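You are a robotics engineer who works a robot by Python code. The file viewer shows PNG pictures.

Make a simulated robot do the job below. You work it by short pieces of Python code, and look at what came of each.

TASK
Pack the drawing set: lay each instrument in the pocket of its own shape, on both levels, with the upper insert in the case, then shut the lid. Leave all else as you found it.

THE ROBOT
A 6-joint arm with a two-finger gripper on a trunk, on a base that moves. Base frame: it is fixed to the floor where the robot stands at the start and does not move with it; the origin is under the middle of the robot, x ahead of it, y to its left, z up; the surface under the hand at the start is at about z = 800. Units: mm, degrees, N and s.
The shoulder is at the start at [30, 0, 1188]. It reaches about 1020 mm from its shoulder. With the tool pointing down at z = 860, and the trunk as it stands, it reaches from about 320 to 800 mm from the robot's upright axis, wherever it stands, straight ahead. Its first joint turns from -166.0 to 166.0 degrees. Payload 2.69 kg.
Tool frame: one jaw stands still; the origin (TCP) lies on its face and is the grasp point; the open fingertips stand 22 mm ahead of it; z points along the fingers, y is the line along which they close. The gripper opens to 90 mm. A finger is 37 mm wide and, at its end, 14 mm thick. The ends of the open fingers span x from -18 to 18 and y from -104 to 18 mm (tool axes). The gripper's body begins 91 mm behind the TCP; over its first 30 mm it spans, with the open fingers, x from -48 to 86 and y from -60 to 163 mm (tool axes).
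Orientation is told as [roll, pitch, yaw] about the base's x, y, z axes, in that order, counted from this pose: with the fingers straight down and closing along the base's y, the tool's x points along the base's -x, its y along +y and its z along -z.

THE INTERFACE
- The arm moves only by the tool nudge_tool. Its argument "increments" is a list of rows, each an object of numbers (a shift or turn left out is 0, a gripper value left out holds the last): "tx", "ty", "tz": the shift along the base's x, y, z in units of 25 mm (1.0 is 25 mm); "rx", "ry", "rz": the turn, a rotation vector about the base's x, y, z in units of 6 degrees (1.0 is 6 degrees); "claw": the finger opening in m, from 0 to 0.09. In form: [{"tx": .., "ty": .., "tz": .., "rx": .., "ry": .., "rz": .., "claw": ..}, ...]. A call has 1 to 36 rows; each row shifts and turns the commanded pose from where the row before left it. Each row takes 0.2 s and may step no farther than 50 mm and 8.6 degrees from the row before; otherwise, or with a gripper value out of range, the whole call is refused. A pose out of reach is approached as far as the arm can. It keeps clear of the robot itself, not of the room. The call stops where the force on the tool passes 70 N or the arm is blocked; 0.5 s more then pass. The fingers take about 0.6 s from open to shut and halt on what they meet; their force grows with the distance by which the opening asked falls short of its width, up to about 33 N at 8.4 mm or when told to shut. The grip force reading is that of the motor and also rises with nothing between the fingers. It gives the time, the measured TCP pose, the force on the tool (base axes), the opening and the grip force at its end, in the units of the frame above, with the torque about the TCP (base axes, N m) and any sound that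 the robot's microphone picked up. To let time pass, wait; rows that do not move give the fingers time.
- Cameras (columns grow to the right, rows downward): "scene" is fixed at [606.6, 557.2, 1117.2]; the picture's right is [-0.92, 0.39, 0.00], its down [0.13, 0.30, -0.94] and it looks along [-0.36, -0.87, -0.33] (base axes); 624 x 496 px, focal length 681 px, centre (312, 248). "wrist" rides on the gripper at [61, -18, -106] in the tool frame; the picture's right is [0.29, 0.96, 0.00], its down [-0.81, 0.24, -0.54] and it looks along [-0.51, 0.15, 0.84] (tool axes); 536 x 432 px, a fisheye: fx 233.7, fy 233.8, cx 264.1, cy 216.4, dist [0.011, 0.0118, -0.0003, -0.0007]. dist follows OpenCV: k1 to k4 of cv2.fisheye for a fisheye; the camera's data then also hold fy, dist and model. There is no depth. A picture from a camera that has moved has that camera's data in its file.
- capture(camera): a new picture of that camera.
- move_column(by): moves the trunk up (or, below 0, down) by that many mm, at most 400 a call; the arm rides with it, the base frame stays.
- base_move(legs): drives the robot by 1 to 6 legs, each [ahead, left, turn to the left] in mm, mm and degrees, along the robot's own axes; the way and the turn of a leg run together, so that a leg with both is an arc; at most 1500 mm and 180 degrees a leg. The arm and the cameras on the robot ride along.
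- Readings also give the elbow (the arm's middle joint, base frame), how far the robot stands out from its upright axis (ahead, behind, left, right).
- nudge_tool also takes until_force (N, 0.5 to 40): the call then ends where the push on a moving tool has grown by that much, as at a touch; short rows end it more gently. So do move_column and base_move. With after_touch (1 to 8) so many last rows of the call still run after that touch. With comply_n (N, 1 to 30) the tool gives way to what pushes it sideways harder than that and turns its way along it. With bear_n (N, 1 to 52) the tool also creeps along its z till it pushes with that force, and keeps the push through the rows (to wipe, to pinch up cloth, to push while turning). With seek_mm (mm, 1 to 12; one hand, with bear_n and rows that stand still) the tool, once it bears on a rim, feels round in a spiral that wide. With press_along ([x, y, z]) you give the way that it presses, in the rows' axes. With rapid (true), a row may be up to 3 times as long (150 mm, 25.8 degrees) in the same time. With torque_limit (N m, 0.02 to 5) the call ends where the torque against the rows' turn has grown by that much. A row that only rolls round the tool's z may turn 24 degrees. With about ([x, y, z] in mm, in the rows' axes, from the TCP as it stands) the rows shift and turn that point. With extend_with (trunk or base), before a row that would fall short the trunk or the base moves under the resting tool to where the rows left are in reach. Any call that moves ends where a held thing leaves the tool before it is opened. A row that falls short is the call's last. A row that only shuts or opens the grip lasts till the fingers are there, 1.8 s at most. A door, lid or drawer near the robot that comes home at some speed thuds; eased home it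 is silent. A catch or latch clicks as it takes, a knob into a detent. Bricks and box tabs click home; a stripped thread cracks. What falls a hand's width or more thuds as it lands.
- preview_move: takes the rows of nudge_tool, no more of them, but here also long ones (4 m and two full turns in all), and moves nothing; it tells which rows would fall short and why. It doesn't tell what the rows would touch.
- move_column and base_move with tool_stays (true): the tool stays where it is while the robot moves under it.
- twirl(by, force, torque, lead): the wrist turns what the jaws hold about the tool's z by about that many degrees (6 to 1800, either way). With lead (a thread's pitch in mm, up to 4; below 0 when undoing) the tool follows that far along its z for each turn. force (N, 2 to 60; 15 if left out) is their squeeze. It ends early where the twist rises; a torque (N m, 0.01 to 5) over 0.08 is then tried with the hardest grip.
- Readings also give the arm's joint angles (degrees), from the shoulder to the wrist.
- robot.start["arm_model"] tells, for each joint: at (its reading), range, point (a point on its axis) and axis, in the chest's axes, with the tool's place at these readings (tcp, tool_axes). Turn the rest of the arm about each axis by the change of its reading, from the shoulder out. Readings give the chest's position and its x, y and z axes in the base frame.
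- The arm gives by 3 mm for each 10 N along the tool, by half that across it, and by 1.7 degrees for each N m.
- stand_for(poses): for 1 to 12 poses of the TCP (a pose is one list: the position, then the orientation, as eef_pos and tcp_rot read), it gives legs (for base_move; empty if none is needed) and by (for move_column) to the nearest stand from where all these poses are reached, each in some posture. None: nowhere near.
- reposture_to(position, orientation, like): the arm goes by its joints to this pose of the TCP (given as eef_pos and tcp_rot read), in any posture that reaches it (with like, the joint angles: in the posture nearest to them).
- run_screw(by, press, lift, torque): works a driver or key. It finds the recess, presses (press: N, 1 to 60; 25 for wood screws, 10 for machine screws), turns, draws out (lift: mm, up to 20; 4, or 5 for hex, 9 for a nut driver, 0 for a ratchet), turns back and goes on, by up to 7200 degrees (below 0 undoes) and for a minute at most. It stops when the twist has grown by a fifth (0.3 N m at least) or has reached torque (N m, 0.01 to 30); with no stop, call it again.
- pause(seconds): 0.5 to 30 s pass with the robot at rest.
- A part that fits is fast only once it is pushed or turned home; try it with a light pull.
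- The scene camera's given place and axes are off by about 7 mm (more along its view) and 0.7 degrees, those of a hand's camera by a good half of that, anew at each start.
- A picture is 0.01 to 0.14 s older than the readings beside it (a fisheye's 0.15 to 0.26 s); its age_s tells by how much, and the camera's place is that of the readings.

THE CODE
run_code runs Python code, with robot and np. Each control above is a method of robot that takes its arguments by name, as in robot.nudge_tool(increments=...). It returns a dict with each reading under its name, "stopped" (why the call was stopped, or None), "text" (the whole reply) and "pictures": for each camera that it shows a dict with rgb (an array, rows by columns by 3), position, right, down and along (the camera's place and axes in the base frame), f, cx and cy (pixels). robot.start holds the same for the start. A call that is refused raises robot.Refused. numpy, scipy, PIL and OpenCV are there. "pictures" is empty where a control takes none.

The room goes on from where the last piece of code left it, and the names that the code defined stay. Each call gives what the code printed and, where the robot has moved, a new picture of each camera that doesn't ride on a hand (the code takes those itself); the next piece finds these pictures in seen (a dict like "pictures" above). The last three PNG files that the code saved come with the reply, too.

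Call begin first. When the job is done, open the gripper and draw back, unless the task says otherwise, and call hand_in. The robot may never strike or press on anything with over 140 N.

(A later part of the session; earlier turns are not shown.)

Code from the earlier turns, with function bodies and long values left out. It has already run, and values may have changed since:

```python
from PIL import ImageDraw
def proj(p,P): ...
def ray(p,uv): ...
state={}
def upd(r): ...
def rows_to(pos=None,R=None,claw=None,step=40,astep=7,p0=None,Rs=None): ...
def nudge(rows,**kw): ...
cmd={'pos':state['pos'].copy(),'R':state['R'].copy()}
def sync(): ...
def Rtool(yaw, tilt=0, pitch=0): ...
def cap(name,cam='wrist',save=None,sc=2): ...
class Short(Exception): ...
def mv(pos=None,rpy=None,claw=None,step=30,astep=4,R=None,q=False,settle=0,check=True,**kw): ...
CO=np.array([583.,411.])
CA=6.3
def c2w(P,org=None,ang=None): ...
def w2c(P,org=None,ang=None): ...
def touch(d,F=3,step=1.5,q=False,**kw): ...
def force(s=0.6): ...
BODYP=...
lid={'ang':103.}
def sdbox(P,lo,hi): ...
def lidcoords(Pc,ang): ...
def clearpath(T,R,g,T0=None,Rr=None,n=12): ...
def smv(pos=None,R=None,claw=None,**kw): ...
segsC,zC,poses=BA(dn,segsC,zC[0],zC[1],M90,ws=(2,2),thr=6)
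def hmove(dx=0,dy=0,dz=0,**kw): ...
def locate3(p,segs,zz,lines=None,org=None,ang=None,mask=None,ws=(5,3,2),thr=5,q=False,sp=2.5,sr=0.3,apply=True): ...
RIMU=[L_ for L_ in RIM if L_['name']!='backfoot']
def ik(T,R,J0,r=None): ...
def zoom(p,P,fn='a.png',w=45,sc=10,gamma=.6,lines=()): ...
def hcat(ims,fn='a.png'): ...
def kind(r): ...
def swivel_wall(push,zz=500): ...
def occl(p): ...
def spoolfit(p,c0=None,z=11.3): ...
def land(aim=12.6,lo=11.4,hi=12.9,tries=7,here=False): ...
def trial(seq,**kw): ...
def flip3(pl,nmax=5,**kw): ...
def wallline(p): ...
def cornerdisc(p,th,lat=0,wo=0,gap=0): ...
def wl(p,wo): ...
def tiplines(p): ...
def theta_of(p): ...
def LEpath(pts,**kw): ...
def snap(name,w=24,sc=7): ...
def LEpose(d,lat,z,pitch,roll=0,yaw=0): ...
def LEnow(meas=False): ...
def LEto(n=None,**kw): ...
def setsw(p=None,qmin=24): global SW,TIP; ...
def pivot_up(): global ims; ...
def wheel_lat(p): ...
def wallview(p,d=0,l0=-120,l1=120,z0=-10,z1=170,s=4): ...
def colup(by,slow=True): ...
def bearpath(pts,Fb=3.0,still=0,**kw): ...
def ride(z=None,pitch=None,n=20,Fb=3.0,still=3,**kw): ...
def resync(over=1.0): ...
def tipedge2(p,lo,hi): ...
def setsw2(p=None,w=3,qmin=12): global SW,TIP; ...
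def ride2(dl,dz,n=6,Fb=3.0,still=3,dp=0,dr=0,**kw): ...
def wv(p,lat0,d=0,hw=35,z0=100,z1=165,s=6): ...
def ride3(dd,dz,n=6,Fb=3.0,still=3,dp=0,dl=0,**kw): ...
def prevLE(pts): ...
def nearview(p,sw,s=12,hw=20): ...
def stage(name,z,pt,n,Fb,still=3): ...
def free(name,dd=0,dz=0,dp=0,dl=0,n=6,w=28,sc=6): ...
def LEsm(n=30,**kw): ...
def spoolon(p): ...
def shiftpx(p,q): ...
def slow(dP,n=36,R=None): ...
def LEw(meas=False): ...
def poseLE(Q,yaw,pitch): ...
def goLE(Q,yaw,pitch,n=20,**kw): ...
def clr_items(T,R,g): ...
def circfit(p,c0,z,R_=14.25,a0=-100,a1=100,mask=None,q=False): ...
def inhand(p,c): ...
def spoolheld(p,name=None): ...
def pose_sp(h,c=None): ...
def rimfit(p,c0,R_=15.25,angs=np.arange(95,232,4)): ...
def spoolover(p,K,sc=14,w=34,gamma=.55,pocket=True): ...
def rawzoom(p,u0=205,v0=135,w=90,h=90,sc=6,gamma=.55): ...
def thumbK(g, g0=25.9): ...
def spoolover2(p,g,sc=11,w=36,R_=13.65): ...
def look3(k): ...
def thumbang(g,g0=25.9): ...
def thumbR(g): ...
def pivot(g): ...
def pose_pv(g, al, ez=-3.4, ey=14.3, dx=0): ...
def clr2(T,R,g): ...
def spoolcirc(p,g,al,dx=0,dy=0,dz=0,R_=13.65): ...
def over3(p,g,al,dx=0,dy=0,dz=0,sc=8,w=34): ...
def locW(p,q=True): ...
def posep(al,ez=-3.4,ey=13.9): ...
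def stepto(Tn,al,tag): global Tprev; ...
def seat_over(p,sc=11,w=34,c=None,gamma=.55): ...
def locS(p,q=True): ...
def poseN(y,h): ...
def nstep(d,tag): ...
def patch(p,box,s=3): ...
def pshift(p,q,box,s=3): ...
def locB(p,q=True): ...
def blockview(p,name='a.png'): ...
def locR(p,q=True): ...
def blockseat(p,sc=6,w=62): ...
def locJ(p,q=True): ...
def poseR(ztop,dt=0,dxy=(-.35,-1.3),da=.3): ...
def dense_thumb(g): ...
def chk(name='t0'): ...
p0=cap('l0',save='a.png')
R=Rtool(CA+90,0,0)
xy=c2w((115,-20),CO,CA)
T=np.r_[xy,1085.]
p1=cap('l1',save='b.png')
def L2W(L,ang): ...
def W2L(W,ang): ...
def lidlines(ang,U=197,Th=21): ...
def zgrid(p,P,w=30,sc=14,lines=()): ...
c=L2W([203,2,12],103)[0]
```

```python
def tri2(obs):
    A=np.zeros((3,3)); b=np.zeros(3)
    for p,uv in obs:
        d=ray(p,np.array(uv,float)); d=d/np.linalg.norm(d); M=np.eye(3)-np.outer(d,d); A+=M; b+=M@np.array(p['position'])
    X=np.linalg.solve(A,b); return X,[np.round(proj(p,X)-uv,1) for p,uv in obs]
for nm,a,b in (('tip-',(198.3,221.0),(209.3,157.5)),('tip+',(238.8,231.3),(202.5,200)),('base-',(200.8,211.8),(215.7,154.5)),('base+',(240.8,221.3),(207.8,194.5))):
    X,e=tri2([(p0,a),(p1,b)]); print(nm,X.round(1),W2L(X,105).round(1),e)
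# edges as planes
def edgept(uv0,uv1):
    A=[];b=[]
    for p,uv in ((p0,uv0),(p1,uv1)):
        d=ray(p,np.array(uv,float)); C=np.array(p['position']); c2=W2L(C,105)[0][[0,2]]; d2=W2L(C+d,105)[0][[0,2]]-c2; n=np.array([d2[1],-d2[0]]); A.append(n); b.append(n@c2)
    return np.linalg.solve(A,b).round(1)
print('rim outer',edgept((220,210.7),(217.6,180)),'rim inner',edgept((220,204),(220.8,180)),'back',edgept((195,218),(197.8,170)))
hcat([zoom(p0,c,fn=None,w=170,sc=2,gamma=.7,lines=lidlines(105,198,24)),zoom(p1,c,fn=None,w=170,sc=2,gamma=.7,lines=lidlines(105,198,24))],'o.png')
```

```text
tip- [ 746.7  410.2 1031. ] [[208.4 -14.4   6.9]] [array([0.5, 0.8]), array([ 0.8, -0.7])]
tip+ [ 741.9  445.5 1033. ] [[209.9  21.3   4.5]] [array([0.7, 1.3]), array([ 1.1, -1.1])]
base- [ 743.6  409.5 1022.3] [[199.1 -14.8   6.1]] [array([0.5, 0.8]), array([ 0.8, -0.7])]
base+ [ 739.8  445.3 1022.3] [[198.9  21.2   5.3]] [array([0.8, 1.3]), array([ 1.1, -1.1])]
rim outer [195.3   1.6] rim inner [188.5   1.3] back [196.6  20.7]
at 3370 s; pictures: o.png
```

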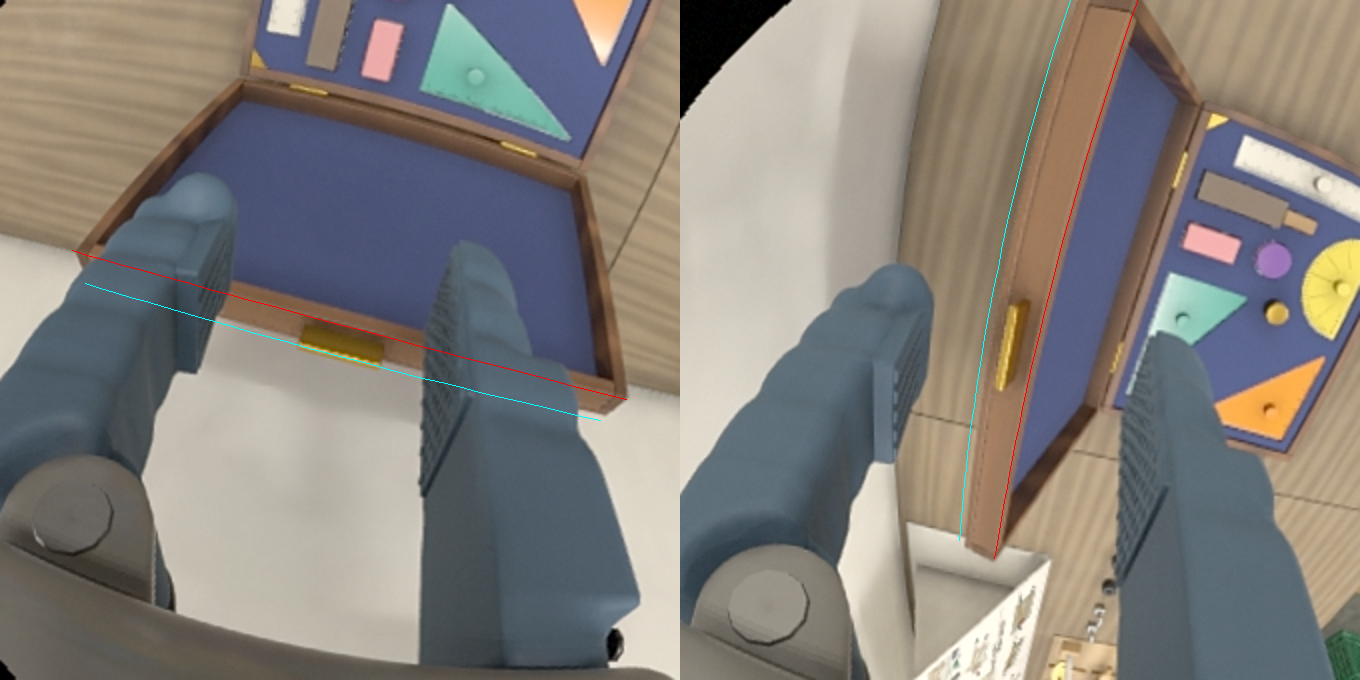

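```python
lid['ang']=105.
LIDBOX=[([189,-137,0],[197,141,21]),([0,-137,16],[197,141,21]),([197,-15,6],[208.5,21,10])]
def lidpose(th,elev,zc,gapw=0.,ref='corner',y=3.):
    # the finger's face point (0,0,zc) lies gapw short of the lid's support line
    R=Rtool(CA+90,-(90-elev)); P=L2W([[189,y,0],[197,y,0],[208.5,y,6]],th); yt=R[:,1]; zt=R[:,2]
    s=(P@yt).max()+gapw; c=P[1] if ref=='corner' else P[2]
    Q=c+yt*(s-c@yt); return Q-zt*zc,R
def lidclear(T,R,g,th):
    out=[]
    for PP in (np.array([[0,0,z_] for z_ in np.arange(-60,22.1,1)]),dense_thumb(g)):
        L=W2L(PP@R.T+T,th); out.append(min(sdbox(L,a,b).min() for a,b in LIDBOX))
    return np.round(out,1)
def plan(th):
    elev=np.interp(th,[0,50,80,105],[62,62,80,90]); ph=elev-th
    zc=np.interp(th,[0,15,35,60,105],[11,9,-2,-14,-14]) # tool z of the tab tip
    return lidpose(th,elev,zc,0,'tab')
for th in (105,95,85,75,60,50,40,30,20,10,0):
    T,R=plan(th); Pt=(L2W([[197,3,0],[208.5,3,6],[197,3,21]],th)-T)@R
    print(th,T.round(0),'corner',Pt[0,1:].round(1),'tab',Pt[1,1:].round(1),'back',Pt[2,1:].round(1),[lidclear(T,R,g,th)[1] for g in (24,28,32)], 'body z',(BODYP@R.T+T)[:,2].min().round(0))
r0=state['r']
for dx,dy,dz in ((0,0,0),(0,0,-150),(-50,0,-150),(-50,-100,-150),(-50,-100,-250),(-80,0,-200),(0,-150,-200),(0,0,-250),(-50,0,-250)):
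    rr=dict(r0); rr['chest position']=np.array(r0['chest position'])+[dx,dy,dz]; J=np.array(r0['joint angles'],float); Js=[]; er=0
    for th in np.arange(105,-1,-7.5):
        J,e=ik(*plan(th),J,rr); Js.append(J); er=max(er,e)
    Js=np.array(Js); print((dx,dy,dz),'err',round(er,1),'J4',Js[:,3].min().round(),Js[:,3].max().round(),'J5',Js[::2,4].round(),'J6',Js[::2,5].round())
```

```text
105 [ 734.  427. 1017.] corner [-2.1 -4.4] tab [-10.8 -14. ] back [-22.4   1. ] [np.float64(2.6), np.float64(6.5), np.float64(10.5)] body z 1105.0
95 [ 701.  424. 1024.] corner [-1.3 -3.6] tab [ -9. -14.] back [-22.   -0.3] [np.float64(2.9), np.float64(6.9), np.float64(10.9)] body z 1103.0
85 [ 668.  421. 1025.] corner [-0.4 -2.8] tab [ -7. -14.] back [-21.4  -1.7] [np.float64(3.0), np.float64(7.0), np.float64(11.0)] body z 1092.0
75 [ 635.  418. 1020.] corner [ 0.  -2.3] tab [ -5.6 -14. ] back [-21.  -3.] [np.float64(2.7), np.float64(6.7), np.float64(10.7)] body z 1072.0
60 [ 587.  415. 1000.] corner [ 0.  -1.8] tab [ -4.3 -14. ] back [-20.8  -4.7] [np.float64(1.6), np.float64(5.5), np.float64(9.4)] body z 1024.0
50 [557. 412. 985.] corner [-0.   3.3] tab [-3.5 -9.2] back [-20.5  -1.1] [np.float64(1.7), np.float64(5.5), np.float64(9.4)] body z 989.0
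40 [530. 410. 966.] corner [-0.   8.5] tab [-1.3 -4.4] back [-19.5   0.6] [np.float64(1.5), np.float64(5.1), np.float64(8.7)] body z 969.0
30 [508. 408. 942.] corner [-1.  13.7] tab [-0.   0.7] back [-18.8   2.6] [np.float64(1.0), np.float64(4.3), np.float64(7.5)] body z 945.0
20 [489. 407. 914.] corner [-3.2 18.8] tab [-0.   6.3] back [-18.8   4.8] [np.float64(0.5), np.float64(3.2), np.float64(6.0)] body z 918.0
10 [477. 406. 882.] corner [-5.4 21.5] tab [-0.   9.7] back [-18.3   4.9] [np.float64(-1.1), np.float64(1.1), np.float64(3.3)] body z 886.0
0 [472. 405. 847.] corner [-7.3 21.7] tab [-0. 11.] back [-17.2   3.2] [np.float64(-2.5), np.float64(-2.5), np.float64(-1.3)] body z 851.0
(0, 0, 0) err 0.0 J4 35.0 128.0 J5 [   0.   -1.   -2.  -10. -115. -157. -166. -170.] J6 [76. 55. 36. 15.  4. 10. 18. 25.]
(0, 0, -150) err 4.8 J4 12.0 131.0 J5 [   0.   -0.   -2.   -5.  -11.  -20.  -55. -143.] J6 [98. 72. 54. 34. 19. 12.  5.  7.]
(-50, 0, -150) err 28.5 J4 -100.0 12.0 J5 [ 0. -0. -1. -2. -4. -4. -4. -4.] J6 [ 92. 105. 117. 120. 121. 123. 122. 117.]
(-50, -100, -150) err 37.9 J4 12.0 117.0 J5 [  0.  -1.  -3.  -9. -18. -26. -41. -71.] J6 [89. 93. 63. 41. 26. 20. 14. 10.]
(-50, -100, -250) err 52.6 J4 12.0 115.0 J5 [  0.  -1.  -3.  -7. -13. -16. -21. -30.] J6 [92. 96. 78. 54. 39. 32. 26. 19.]
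(-80, 0, -200) err 49.7 J4 -94.0 12.0 J5 [ 0. -0. -1. -2. -3. -4. -4. -4.] J6 [ 89.  93. 112. 118. 120. 123. 123. 119.]
(0, -150, -200) err 28.9 J4 -97.0 12.0 J5 [  0.  -2.  -5.  -9. -14. -15. -16. -15.] J6 [ 95. 104. 120. 124. 125. 127. 127. 123.]
(0, 0, -250) err 20.8 J4 12.0 129.0 J5 [  0.  -0.  -1.  -3.  -7.  -9. -13. -24.] J6 [101.  88.  67.  47.  33.  27.  19.  11.]
(-50, 0, -250) err 43.9 J4 -97.0 12.0 J5 [ 0. -0. -1. -3. -4. -4. -5. -5.] J6 [ 95.  99. 118. 124. 127. 130. 131. 128.]
at 3370 s; pictures: none, as the robot has not moved
```

```python
def plan(th,gw=0.):
    elev=np.interp(th,[0,40,75,105],[67,67,75,82])
    zc=np.interp(th,[0,15,35,60,105],[8,6,-2,-14,-15])
    return lidpose(th,elev,zc,gw,'tab')
for th in (105,95,85,75,60,50,40,30,20,10,0):
    T,R=plan(th); Pt=(L2W([[197,3,0],[208.5,3,6],[197,3,21]],th)-T)@R
    tip=W2L(T+22*R[:,2],th)[0]
    print(th,T.round(0),'corner',Pt[0,1:].round(1),'tab',Pt[1,1:].round(1),'back',Pt[2,1:].round(1),[float(lidclear(T,R,g,th)[1]) for g in (26,30,34,44)], 'tip u,w',tip[[0,2]].round(1))
for dx,dy,dz in ((0,0,-150),(0,0,-180),(0,0,-210),(0,0,-240)):
    rr=dict(r0); rr['chest position']=np.array(r0['chest position'])+[dx,dy,dz]; J=np.array(r0['joint angles'],float); Js=[]; er=0
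    for th in np.arange(105,-1,-7.5):
        J,e=ik(*plan(th),J,rr); Js.append(J); er=max(er,e)
    Js=np.array(Js); print((dx,dy,dz),'err',round(er,1),'J2',Js[:,1].min().round(),Js[:,1].max().round(),'J4',Js[:,3].min().round(),Js[:,3].max().round(),'J5',Js[::2,4].round(),'J6',Js[::2,5].round())
```

```text
105 [ 734.  427. 1015.] corner [-3.1 -6.8] tab [-13.1 -15. ] back [-22.5   1.4] [4.4, 8.3, 12.2, 22.0] tip u,w [169.3   8.4]
95 [ 701.  424. 1022.] corner [-2.1 -5.3] tab [-10.9 -14.8] back [-22.4   0.3] [4.7, 8.7, 12.6, 22.3] tip u,w [170.1   5.2]
85 [ 668.  421. 1024.] corner [-1.1 -4. ] tab [ -8.5 -14.6] back [-21.9  -1.2] [5.0, 9.0, 13.0, 22.9] tip u,w [171.1   2.4]
75 [ 635.  418. 1019.] corner [-0.  -2.8] tab [ -6.  -14.3] back [-21.   -2.8] [5.0, 9.0, 13.0, 23.0] tip u,w [172.2  -0. ]
60 [ 587.  415. 1001.] corner [ 0.  -1.5] tab [ -3.6 -14. ] back [-20.6  -5.7] [2.7, 6.6, 10.4, 20.2] tip u,w [173.9  -4.7]
50 [557. 412. 986.] corner [-0.   3.6] tab [-1.9 -9.2] back [-19.8  -3.3] [2.1, 5.8, 9.5, 19.0] tip u,w [179.7  -6.1]
40 [531. 410. 966.] corner [0.  8.6] tab [-0.1 -4.4] back [-18.7  -1. ] [2.2, 5.6, 9.0, 18.0] tip u,w [185.   -6.1]
30 [508. 408. 941.] corner [-2.1 12.8] tab [ 0. -0.] back [-18.9   0.2] [0.0, 3.1, 6.1, 14.1] tip u,w [190.9  -7.2]
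20 [490. 407. 912.] corner [-4.3 16.2] tab [-0.  4.] back [-18.6   0.9] [-2.0, 0.5, 3.1, 9.9] tip u,w [196.2  -7.2]
10 [479. 406. 880.] corner [-6.4 18. ] tab [0.  6.7] back [-17.8   0.3] [-2.5, -2.5, -1.0, 4.5] tip u,w [200.1  -6.9]
0 [474. 405. 845.] corner [-8.2 18. ] tab [-0.  8.] back [-16.4  -1.3] [-2.4, -2.5, -2.4, -2.5] tip u,w [203.   -6.9]
(0, 0, -150) err 0.0 J2 19.0 55.0 J4 40.0 128.0 J5 [ -1.  -1.  -2.  -3.  -6. -10. -18. -59.] J6 [77. 62. 51. 39. 28. 19. 11.  4.]
(0, 0, -180) err 0.0 J2 16.0 56.0 J4 34.0 127.0 J5 [ -1.  -1.  -2.  -3.  -5.  -8. -13. -28.] J6 [82. 66. 55. 43. 32. 23. 15.  7.]
(0, 0, -210) err 0.0 J2 14.0 58.0 J4 25.0 127.0 J5 [ -1.  -1.  -2.  -3.  -5.  -7. -10. -17.] J6 [89. 71. 59. 47. 36. 28. 20. 11.]
(0, 0, -240) err 2.8 J2 62.0 123.0 J4 -102.0 12.0 J5 [-1. -1. -2. -3. -4. -5. -5. -5.] J6 [ 97. 118. 127. 133. 137. 140. 140. 136.]
at 3370 s; pictures: none, as the robot has not moved
```

```python
T0_,R0_=plan(105,4)
for dz in (-180,-195,-205):
    rr=dict(r0); rr['chest position']=np.array(r0['chest position'])+[0,0,dz]
    for h in (0,25,48):
        J,e=ik(T0_-R0_[:,2]*h,R0_,np.array([-10,50,0,50,0,70,-90.]),rr); print(dz,h,J.round(),round(e,1))
print(r0['chest position'],r0['trunk travel left (down, up)'])
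```

```text
-180 0 [-10.  54.   0.  37.  -1.  81. -85.] 0.0
-180 25 [-10.  54.   0.  33.  -1.  84. -85.] 0.0
-180 48 [-10.  55.   0.  29.  -1.  88. -85.] 0.0
-195 0 [-10.  55.   0.  33.  -1.  84. -85.] 0.0
-195 25 [-10.  55.   0.  29.  -1.  88. -85.] 0.0
-195 48 [-10.  57.   0.  22.  -1.  93. -85.] 0.0
-205 0 [-10.  56.   0.  31.  -1.  86. -85.] 0.0
-205 25 [-10.  57.   0.  25.  -1.  91. -85.] 0.0
-205 48 [-10.  61.   0.  12.  -1.  99. -85.] 0.2
[-48.7, 298.1, 1194.4] [-264.0, 276.0]
at 3370 s; pictures: none, as the robot has not moved
```

```python
T0_,R0_=plan(105,10); Th=T0_-R0_[:,2]*50
smv(Th+[-70,-6,10],R0_,claw=50,settle=1)
r=upd(robot.move_column(by=-190,tool_stays=True)); sync(); print(r['stopped'],r['eef_pos'],r['chest position'],r['joint angles'],r['elbow'])
mv(Th,R=R0_,step=12,settle=2)
def lidview(name,th=None,fn='a.png'):
    p=cap(name); 
    try: locate3(p,[],zC,lines=RIMU,q=False)
    except Exception as e: print('loc',e)
    return p
p=lidview('l2'); cap('l2b',save='a.png')
print(Th.round(1)); 
zoom(p,p['tcp']+p['R']@[0,-20,30],fn='o.png',w=110,sc=5,gamma=.7,lines=lidlines(105,197,21))
```

```text
t 3371.2 pos [645.4, 420.5, 1071.2] rot [-8.3, 0.1, 94.8] err [-1.3  1.4 -1.6] [-0.1 -0.3  0.1] F [0.1, 0.3, 0.3] gap 49.5 grip 0.0 J [-1.1, 50.0, -83.4] stopped None 
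None [645.5, 420.8, 1072.9] [-50.2, 298.0, 1005.7] [-11.2, 34.9, 0.0, 61.9, -0.8, 74.8, -83.9] [238.9, 349.2, 1314.3]
t 3377.2 pos [716.1, 425.9, 1061.6] rot [-8.2, 0.0, 94.8] err [-0.6  0.8 -1.2] [ 0.  -0.2  0.1] F [0.1, -0.1, -0.2] gap 49.5 grip 0.0 J [-0.7, 86.5, -84.8] stopped None 
loc n 0 {'front': 61, 'left': 19, 'right': 38, 'back': 41} inl 157 med 0.09 dv [ 7.34  1.58 -1.89  0.01  1.34  0.05] sd [1.31 0.6  1.45] TCP [ 723.44  427.48 1059.71]
[ 716.7  425.1 1062.8]
at 3377 s; pictures: scene, a.png, o.png
```

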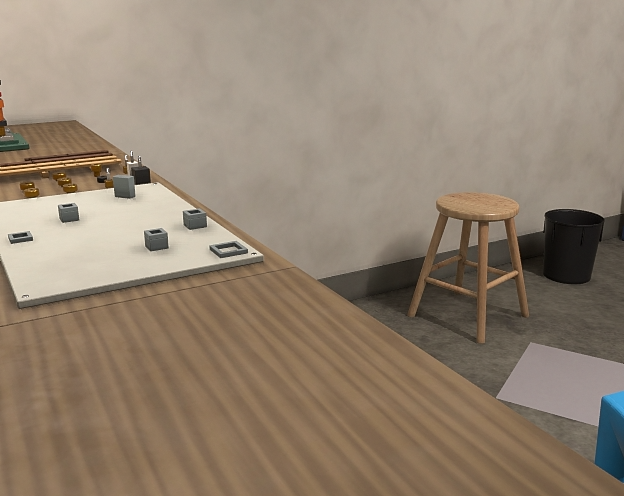

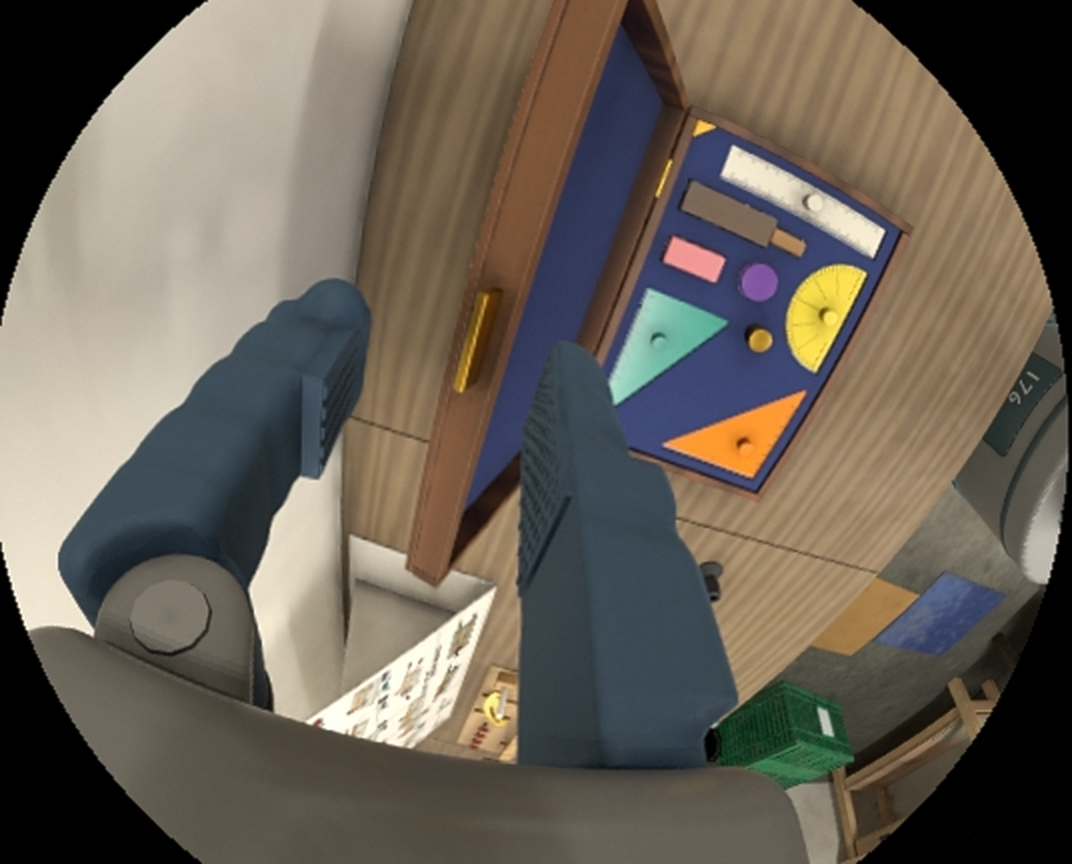

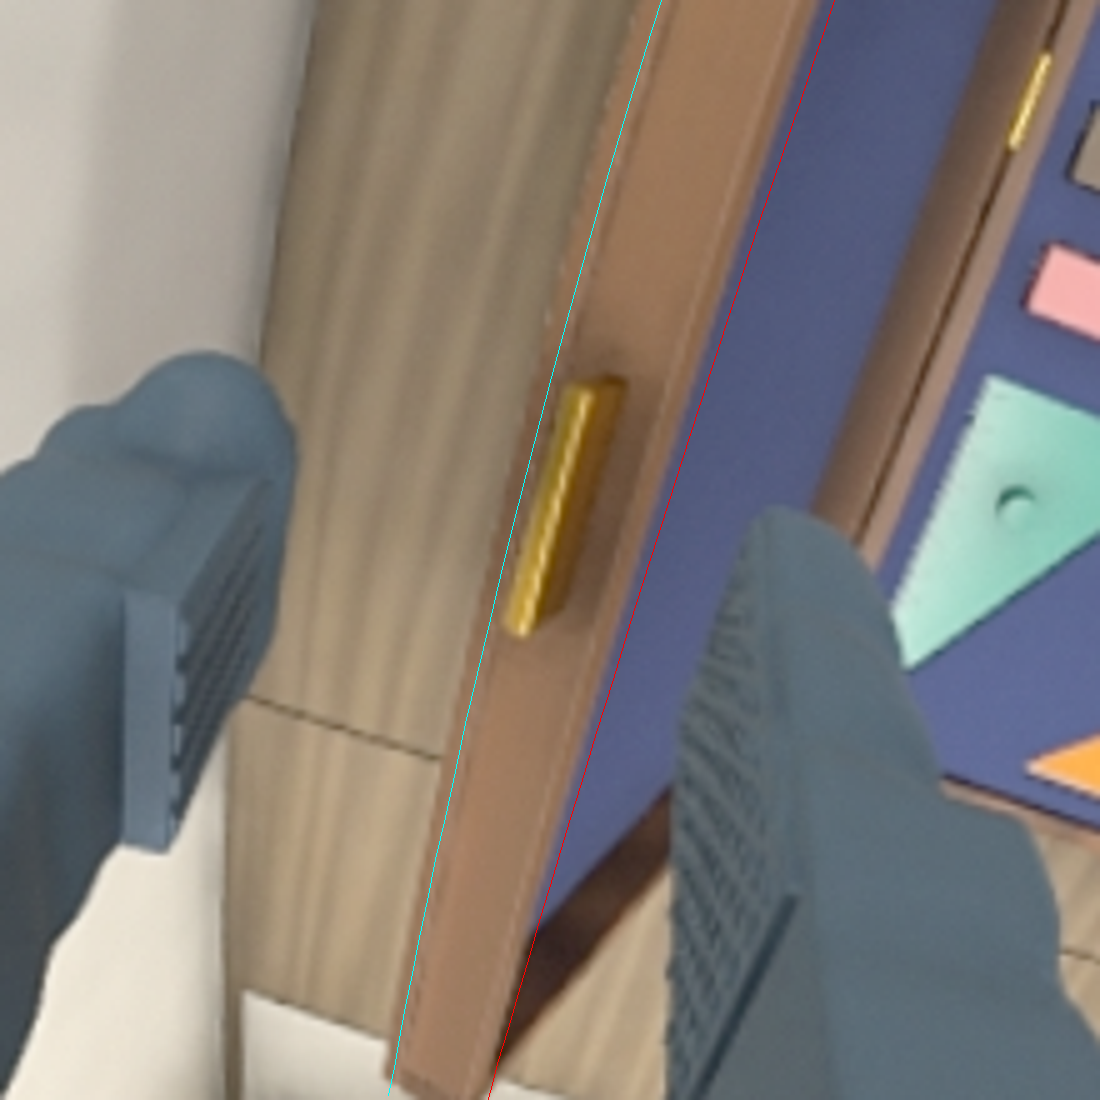

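```python
touch(R0_[:,2]*50,4,5); print(force(.5))
p=cap('l3',save='a.png'); print(p['tcp'],T0_)
zoom(p,p['tcp']+p['R']@[0,-20,10],fn='o.png',w=110,sc=5,gamma=.7,lines=lidlines(105,197,21))
```

```text
touch [723.0, 427.6, 1013.4] [-8.2, 0.0, 94.8] F [-0.5, -0.2, 0.5] gap 49.5 stopped 
(array([0.3, 0. , 0. ]), array([-0.02,  0.  ,  0.01]))
[ 722.8  427.5 1013.8] [ 723.66033445  425.71238894 1013.26781576]
at 3380 s; pictures: scene, a.png, o.png
```

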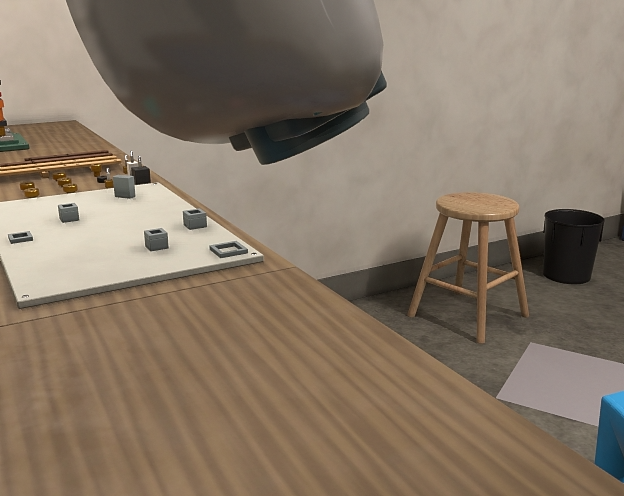

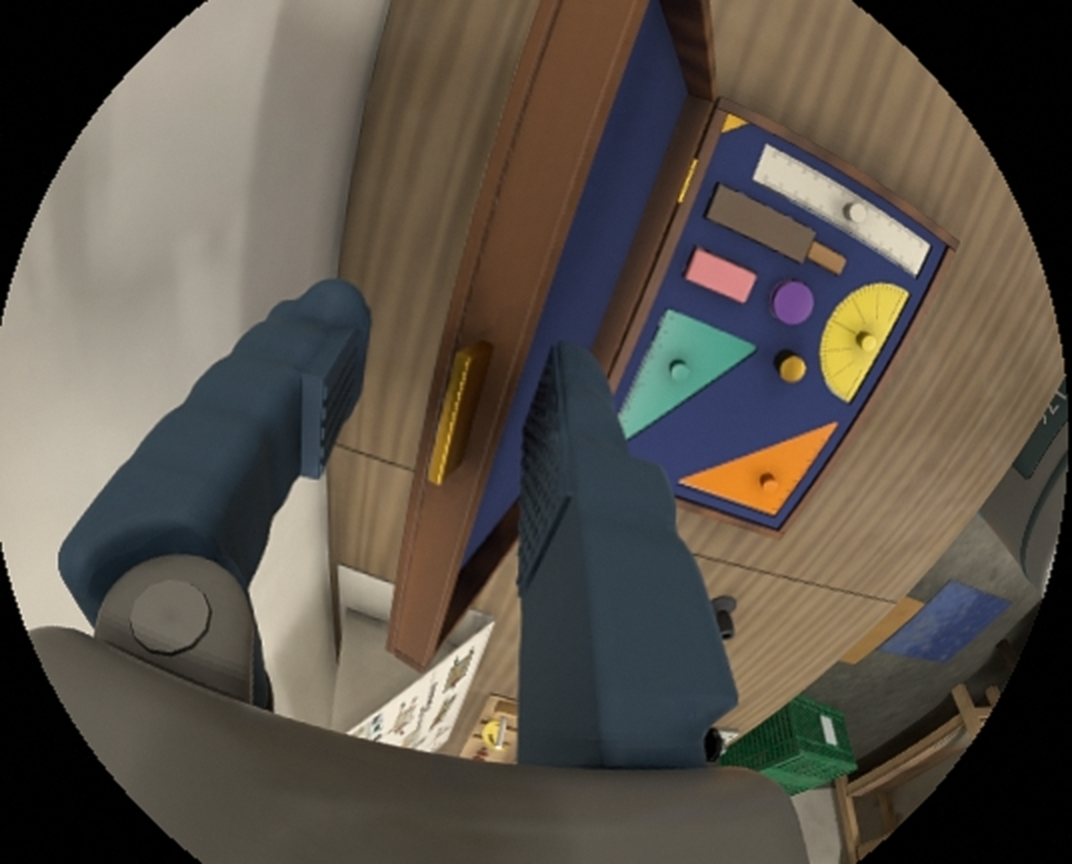

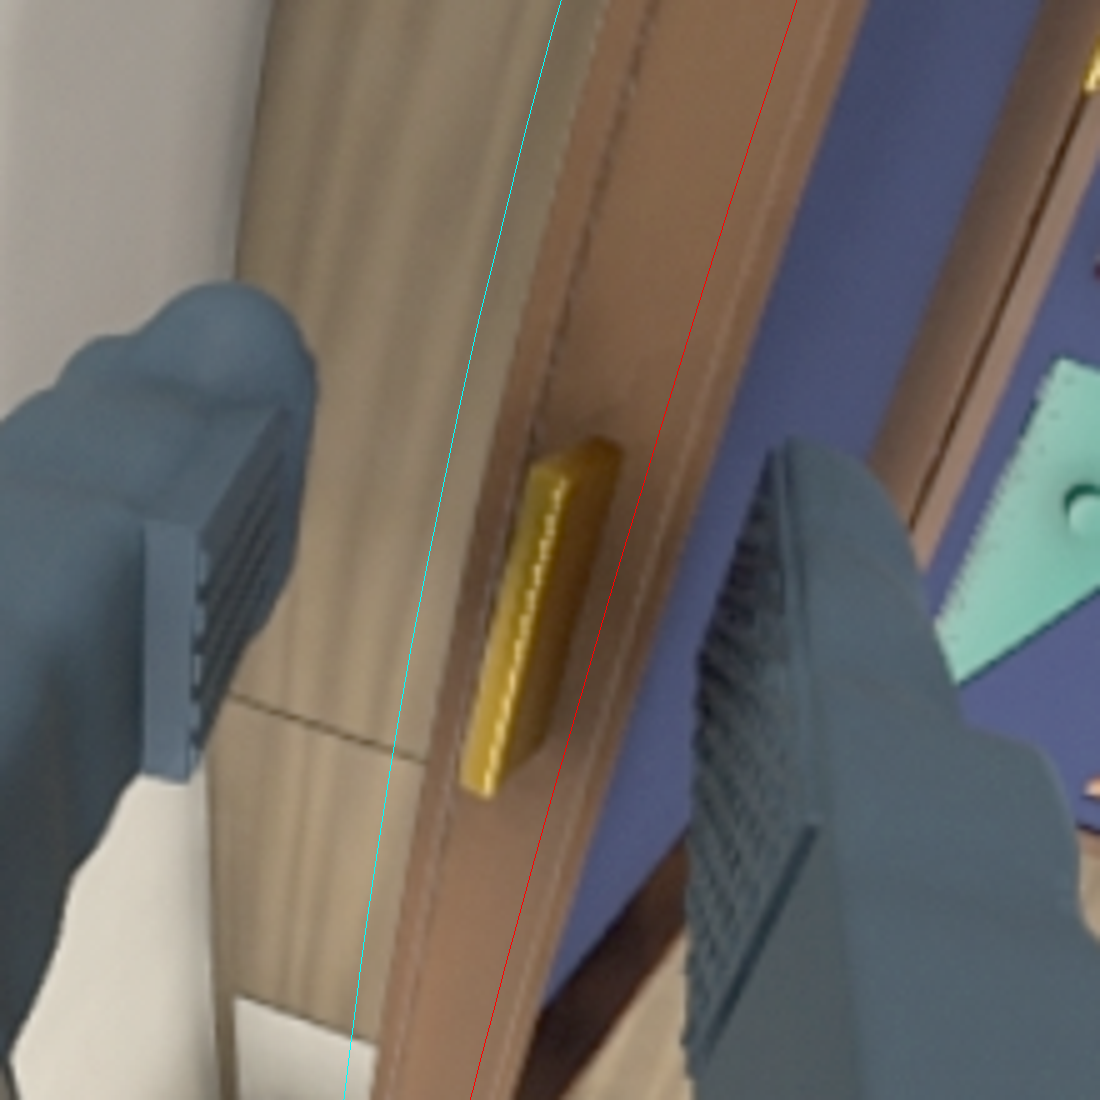

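```python
def arc(th0,th1,dth=1.0,off=lambda th:np.zeros(3),F=8,**kw):
    n=int(np.ceil(abs(th1-th0)/dth)); P,Rr=cmd['pos'].copy(),cmd['R'].copy(); rows=[]
    for th in np.linspace(th0,th1,n+1)[1:]:
        T,R=plan(th); T=T+off(th); rows+=rows_to(T,R,None,6,3,P,Rr); P,Rr=T,R
    for i in range(0,len(rows),36):
        if i==0:
            tx=robot.preview_move(increments=rows[:36])['text']
            if 'every row is in reach' not in tx: raise Short(tx)
    r=nudge(rows,until_force=F,**kw)
    if r['stopped']: sync()
    else: cmd['pos'],cmd['R']=P,Rr
    print('arc',r['eef_pos'],r['tcp_rot'],'err',(state['pos']-cmd['pos']).round(1),'F',r['ft_force'],'gap',r['finger_gap'],'J',r['joint angles'][3:],r['stopped'],[v for k,v in r.items() if 'sound' in k or 'hear' in k])
    return r
hmove(dz=-3)
r=nudge([dict(claw=c/1000) for c in (45,41,37,34,31)]+[dict(),dict()]); print(r['finger_gap'],r['grasp_force'],r['ft_force'])
arc(102,72,1.0,off=lambda th:-3*np.array([-np.cos(np.radians(th)),0,np.sin(np.radians(th))]))
print(force(1.))
p=cap('l4',save='a.png')
zoom(p,p['tcp']+p['R']@[0,-20,10],fn='o.png',w=110,sc=5,gamma=.7,lines=lidlines(72,197,21))
```

```text
30.7 0.0 [0.8, 0.4, 0.4]
arc [622.9, 418.2, 1012.1] [-15.3, 0.1, 94.9] err [-2.9  0.6 -1.5] F [0.3, -0.2, 0.0] gap 30.7 J [82.8, -2.0, 53.3, -82.9] None []
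(array([0.6, 0.7, 0.1]), array([ 0.02,  0.01, -0.02]))
at 3391 s; pictures: scene, a.png, o.png
```

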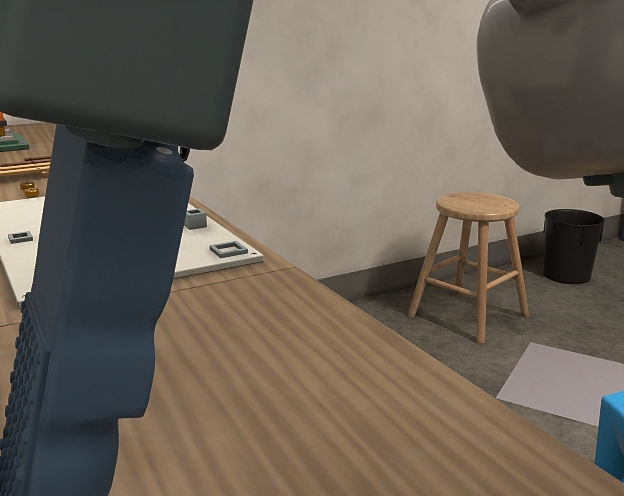

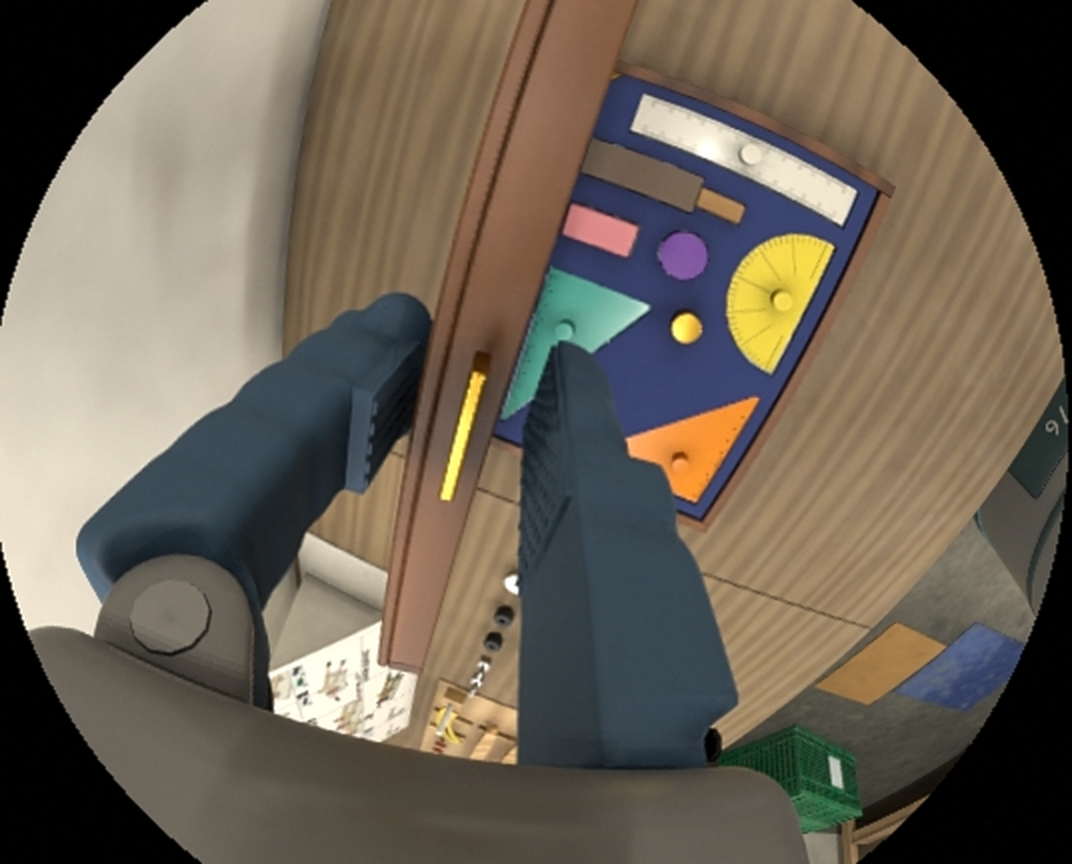

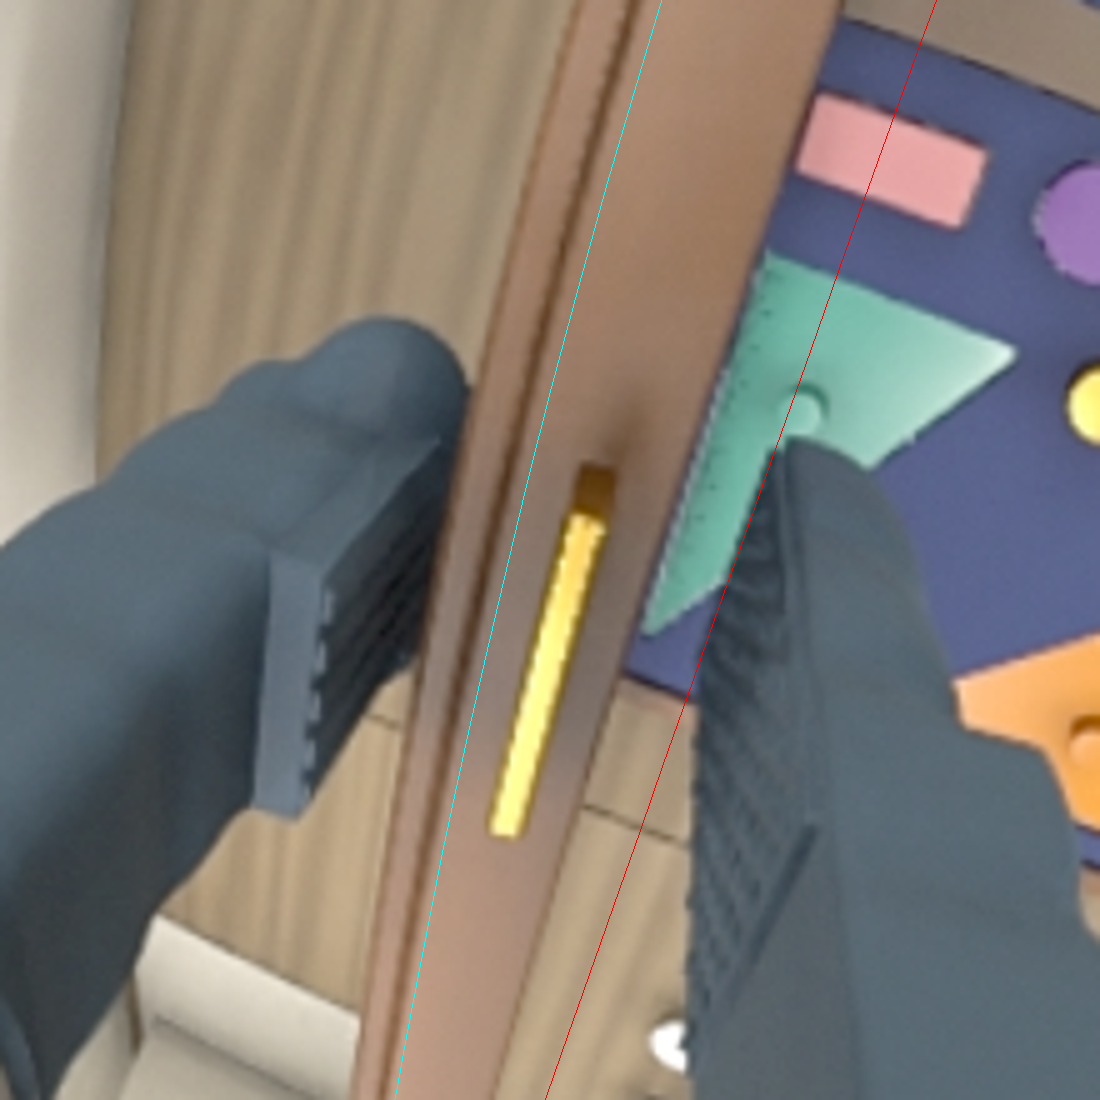

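```python
offu=lambda th:-np.interp(th,[0,30,60],[0,1,3])*np.array([-np.cos(np.radians(th)),0,np.sin(np.radians(th))])
arc(72,48,1.0,off=offu)
print(force(1.))
p=cap('l5',save='a.png')
try: locate3(p,[],zC,lines=[l for l in RIMU if l['name'] in('front','right')],q=False)
except Exception as e: print(e)
zoom(p,p['tcp']+p['R']@[0,-20,10],fn='o.png',w=110,sc=5,gamma=.7,lines=lidlines(48,197,21))
```

```text
arc [552.6, 410.6, 978.6] [-21.3, -0.5, 95.0] err [-0.7 -1.1 -2. ] F [-0.6, 0.0, 0.0] gap 30.7 J [105.5, -3.9, 35.0, -80.1] None []
(array([-0.1,  0.4,  1.5]), array([-0.02, -0.02,  0.01]))
loc n 0 {'front': 47, 'right': 20} inl 67 med 0.04 dv [-1.09  1.31 -0.16  0.01  0.01  0.15] sd [0.38 0.67 1.99] TCP [551.61 412.01 978.24]
at 3398 s; pictures: scene, a.png, o.png
```

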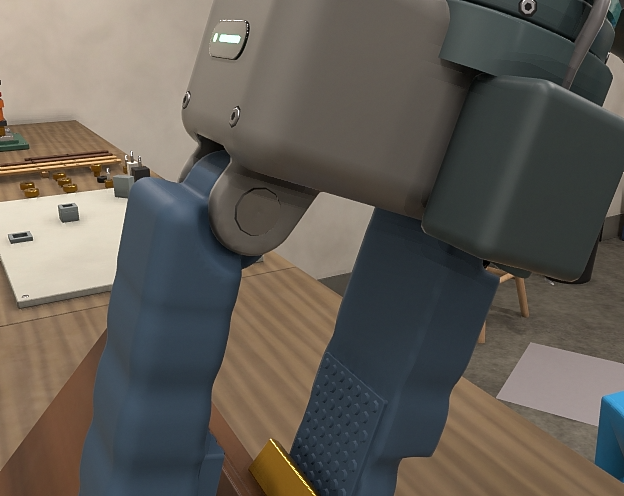

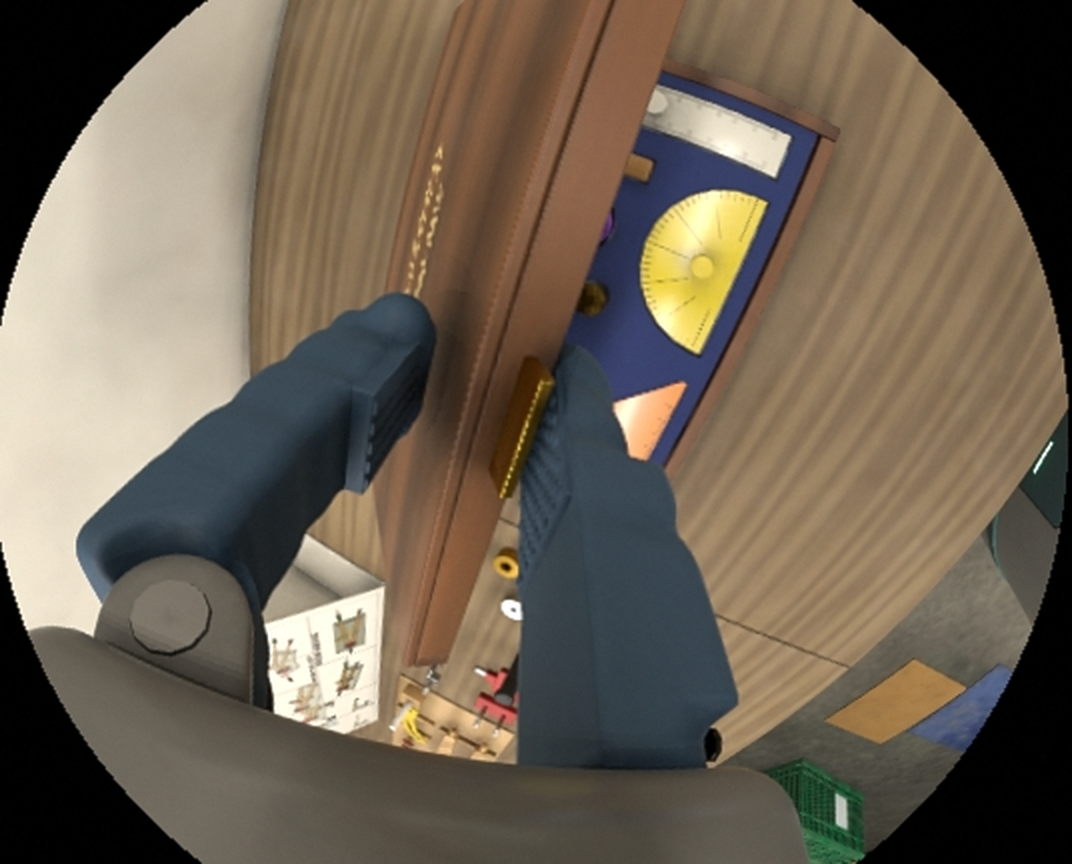

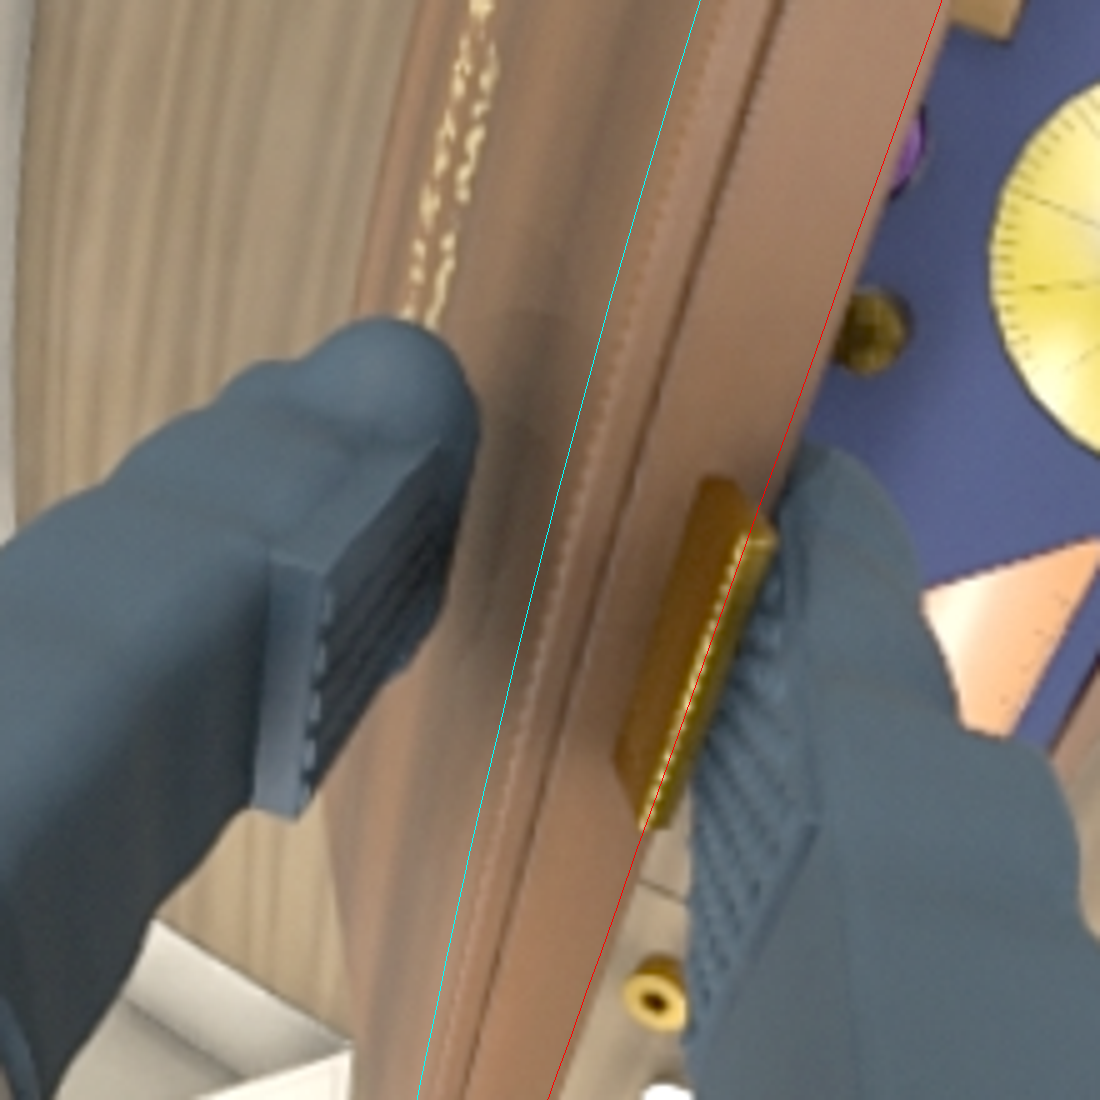

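```python
r=nudge([dict(claw=c/1000) for c in (38,45,52,59,66,72)]+[dict(),dict()]); print(r['finger_gap'],r['grasp_force'],r['ft_force'])
arc(48,22,1.0,off=offu)
print(force(1.))
def lidlook(name,th):
    p=cap(name,save='a.png'); 
    L=[]
    for z_,col in ((22,(255,0,0)),(10,(0,255,0)),(0,(0,255,255))):
        L.append((np.array([p['tcp']+p['R']@[x_,0,z_] for x_ in (18,26)]),col))
    zoom(p,p['tcp']+p['R']@[8,-5,10],fn='o.png',w=60,sc=9,gamma=.7,lines=L+lidlines(th,197,21)); return p
p=lidlook('l6',22)
```

```text
71.9 0.0 [0.0, 0.1, 0.1]
arc [492.6, 406.1, 917.1] [-22.8, -0.2, 94.7] err [-1.3 -0.8 -0.7] F [-1.7, 0.7, -0.4] gap 71.9 J [121.3, -9.1, 20.3, -73.5] None []
(array([-1.6, -0.6, -0.6]), array([-0.03,  0.02, -0.04]))
at 3407 s; pictures: scene, a.png, o.png
```

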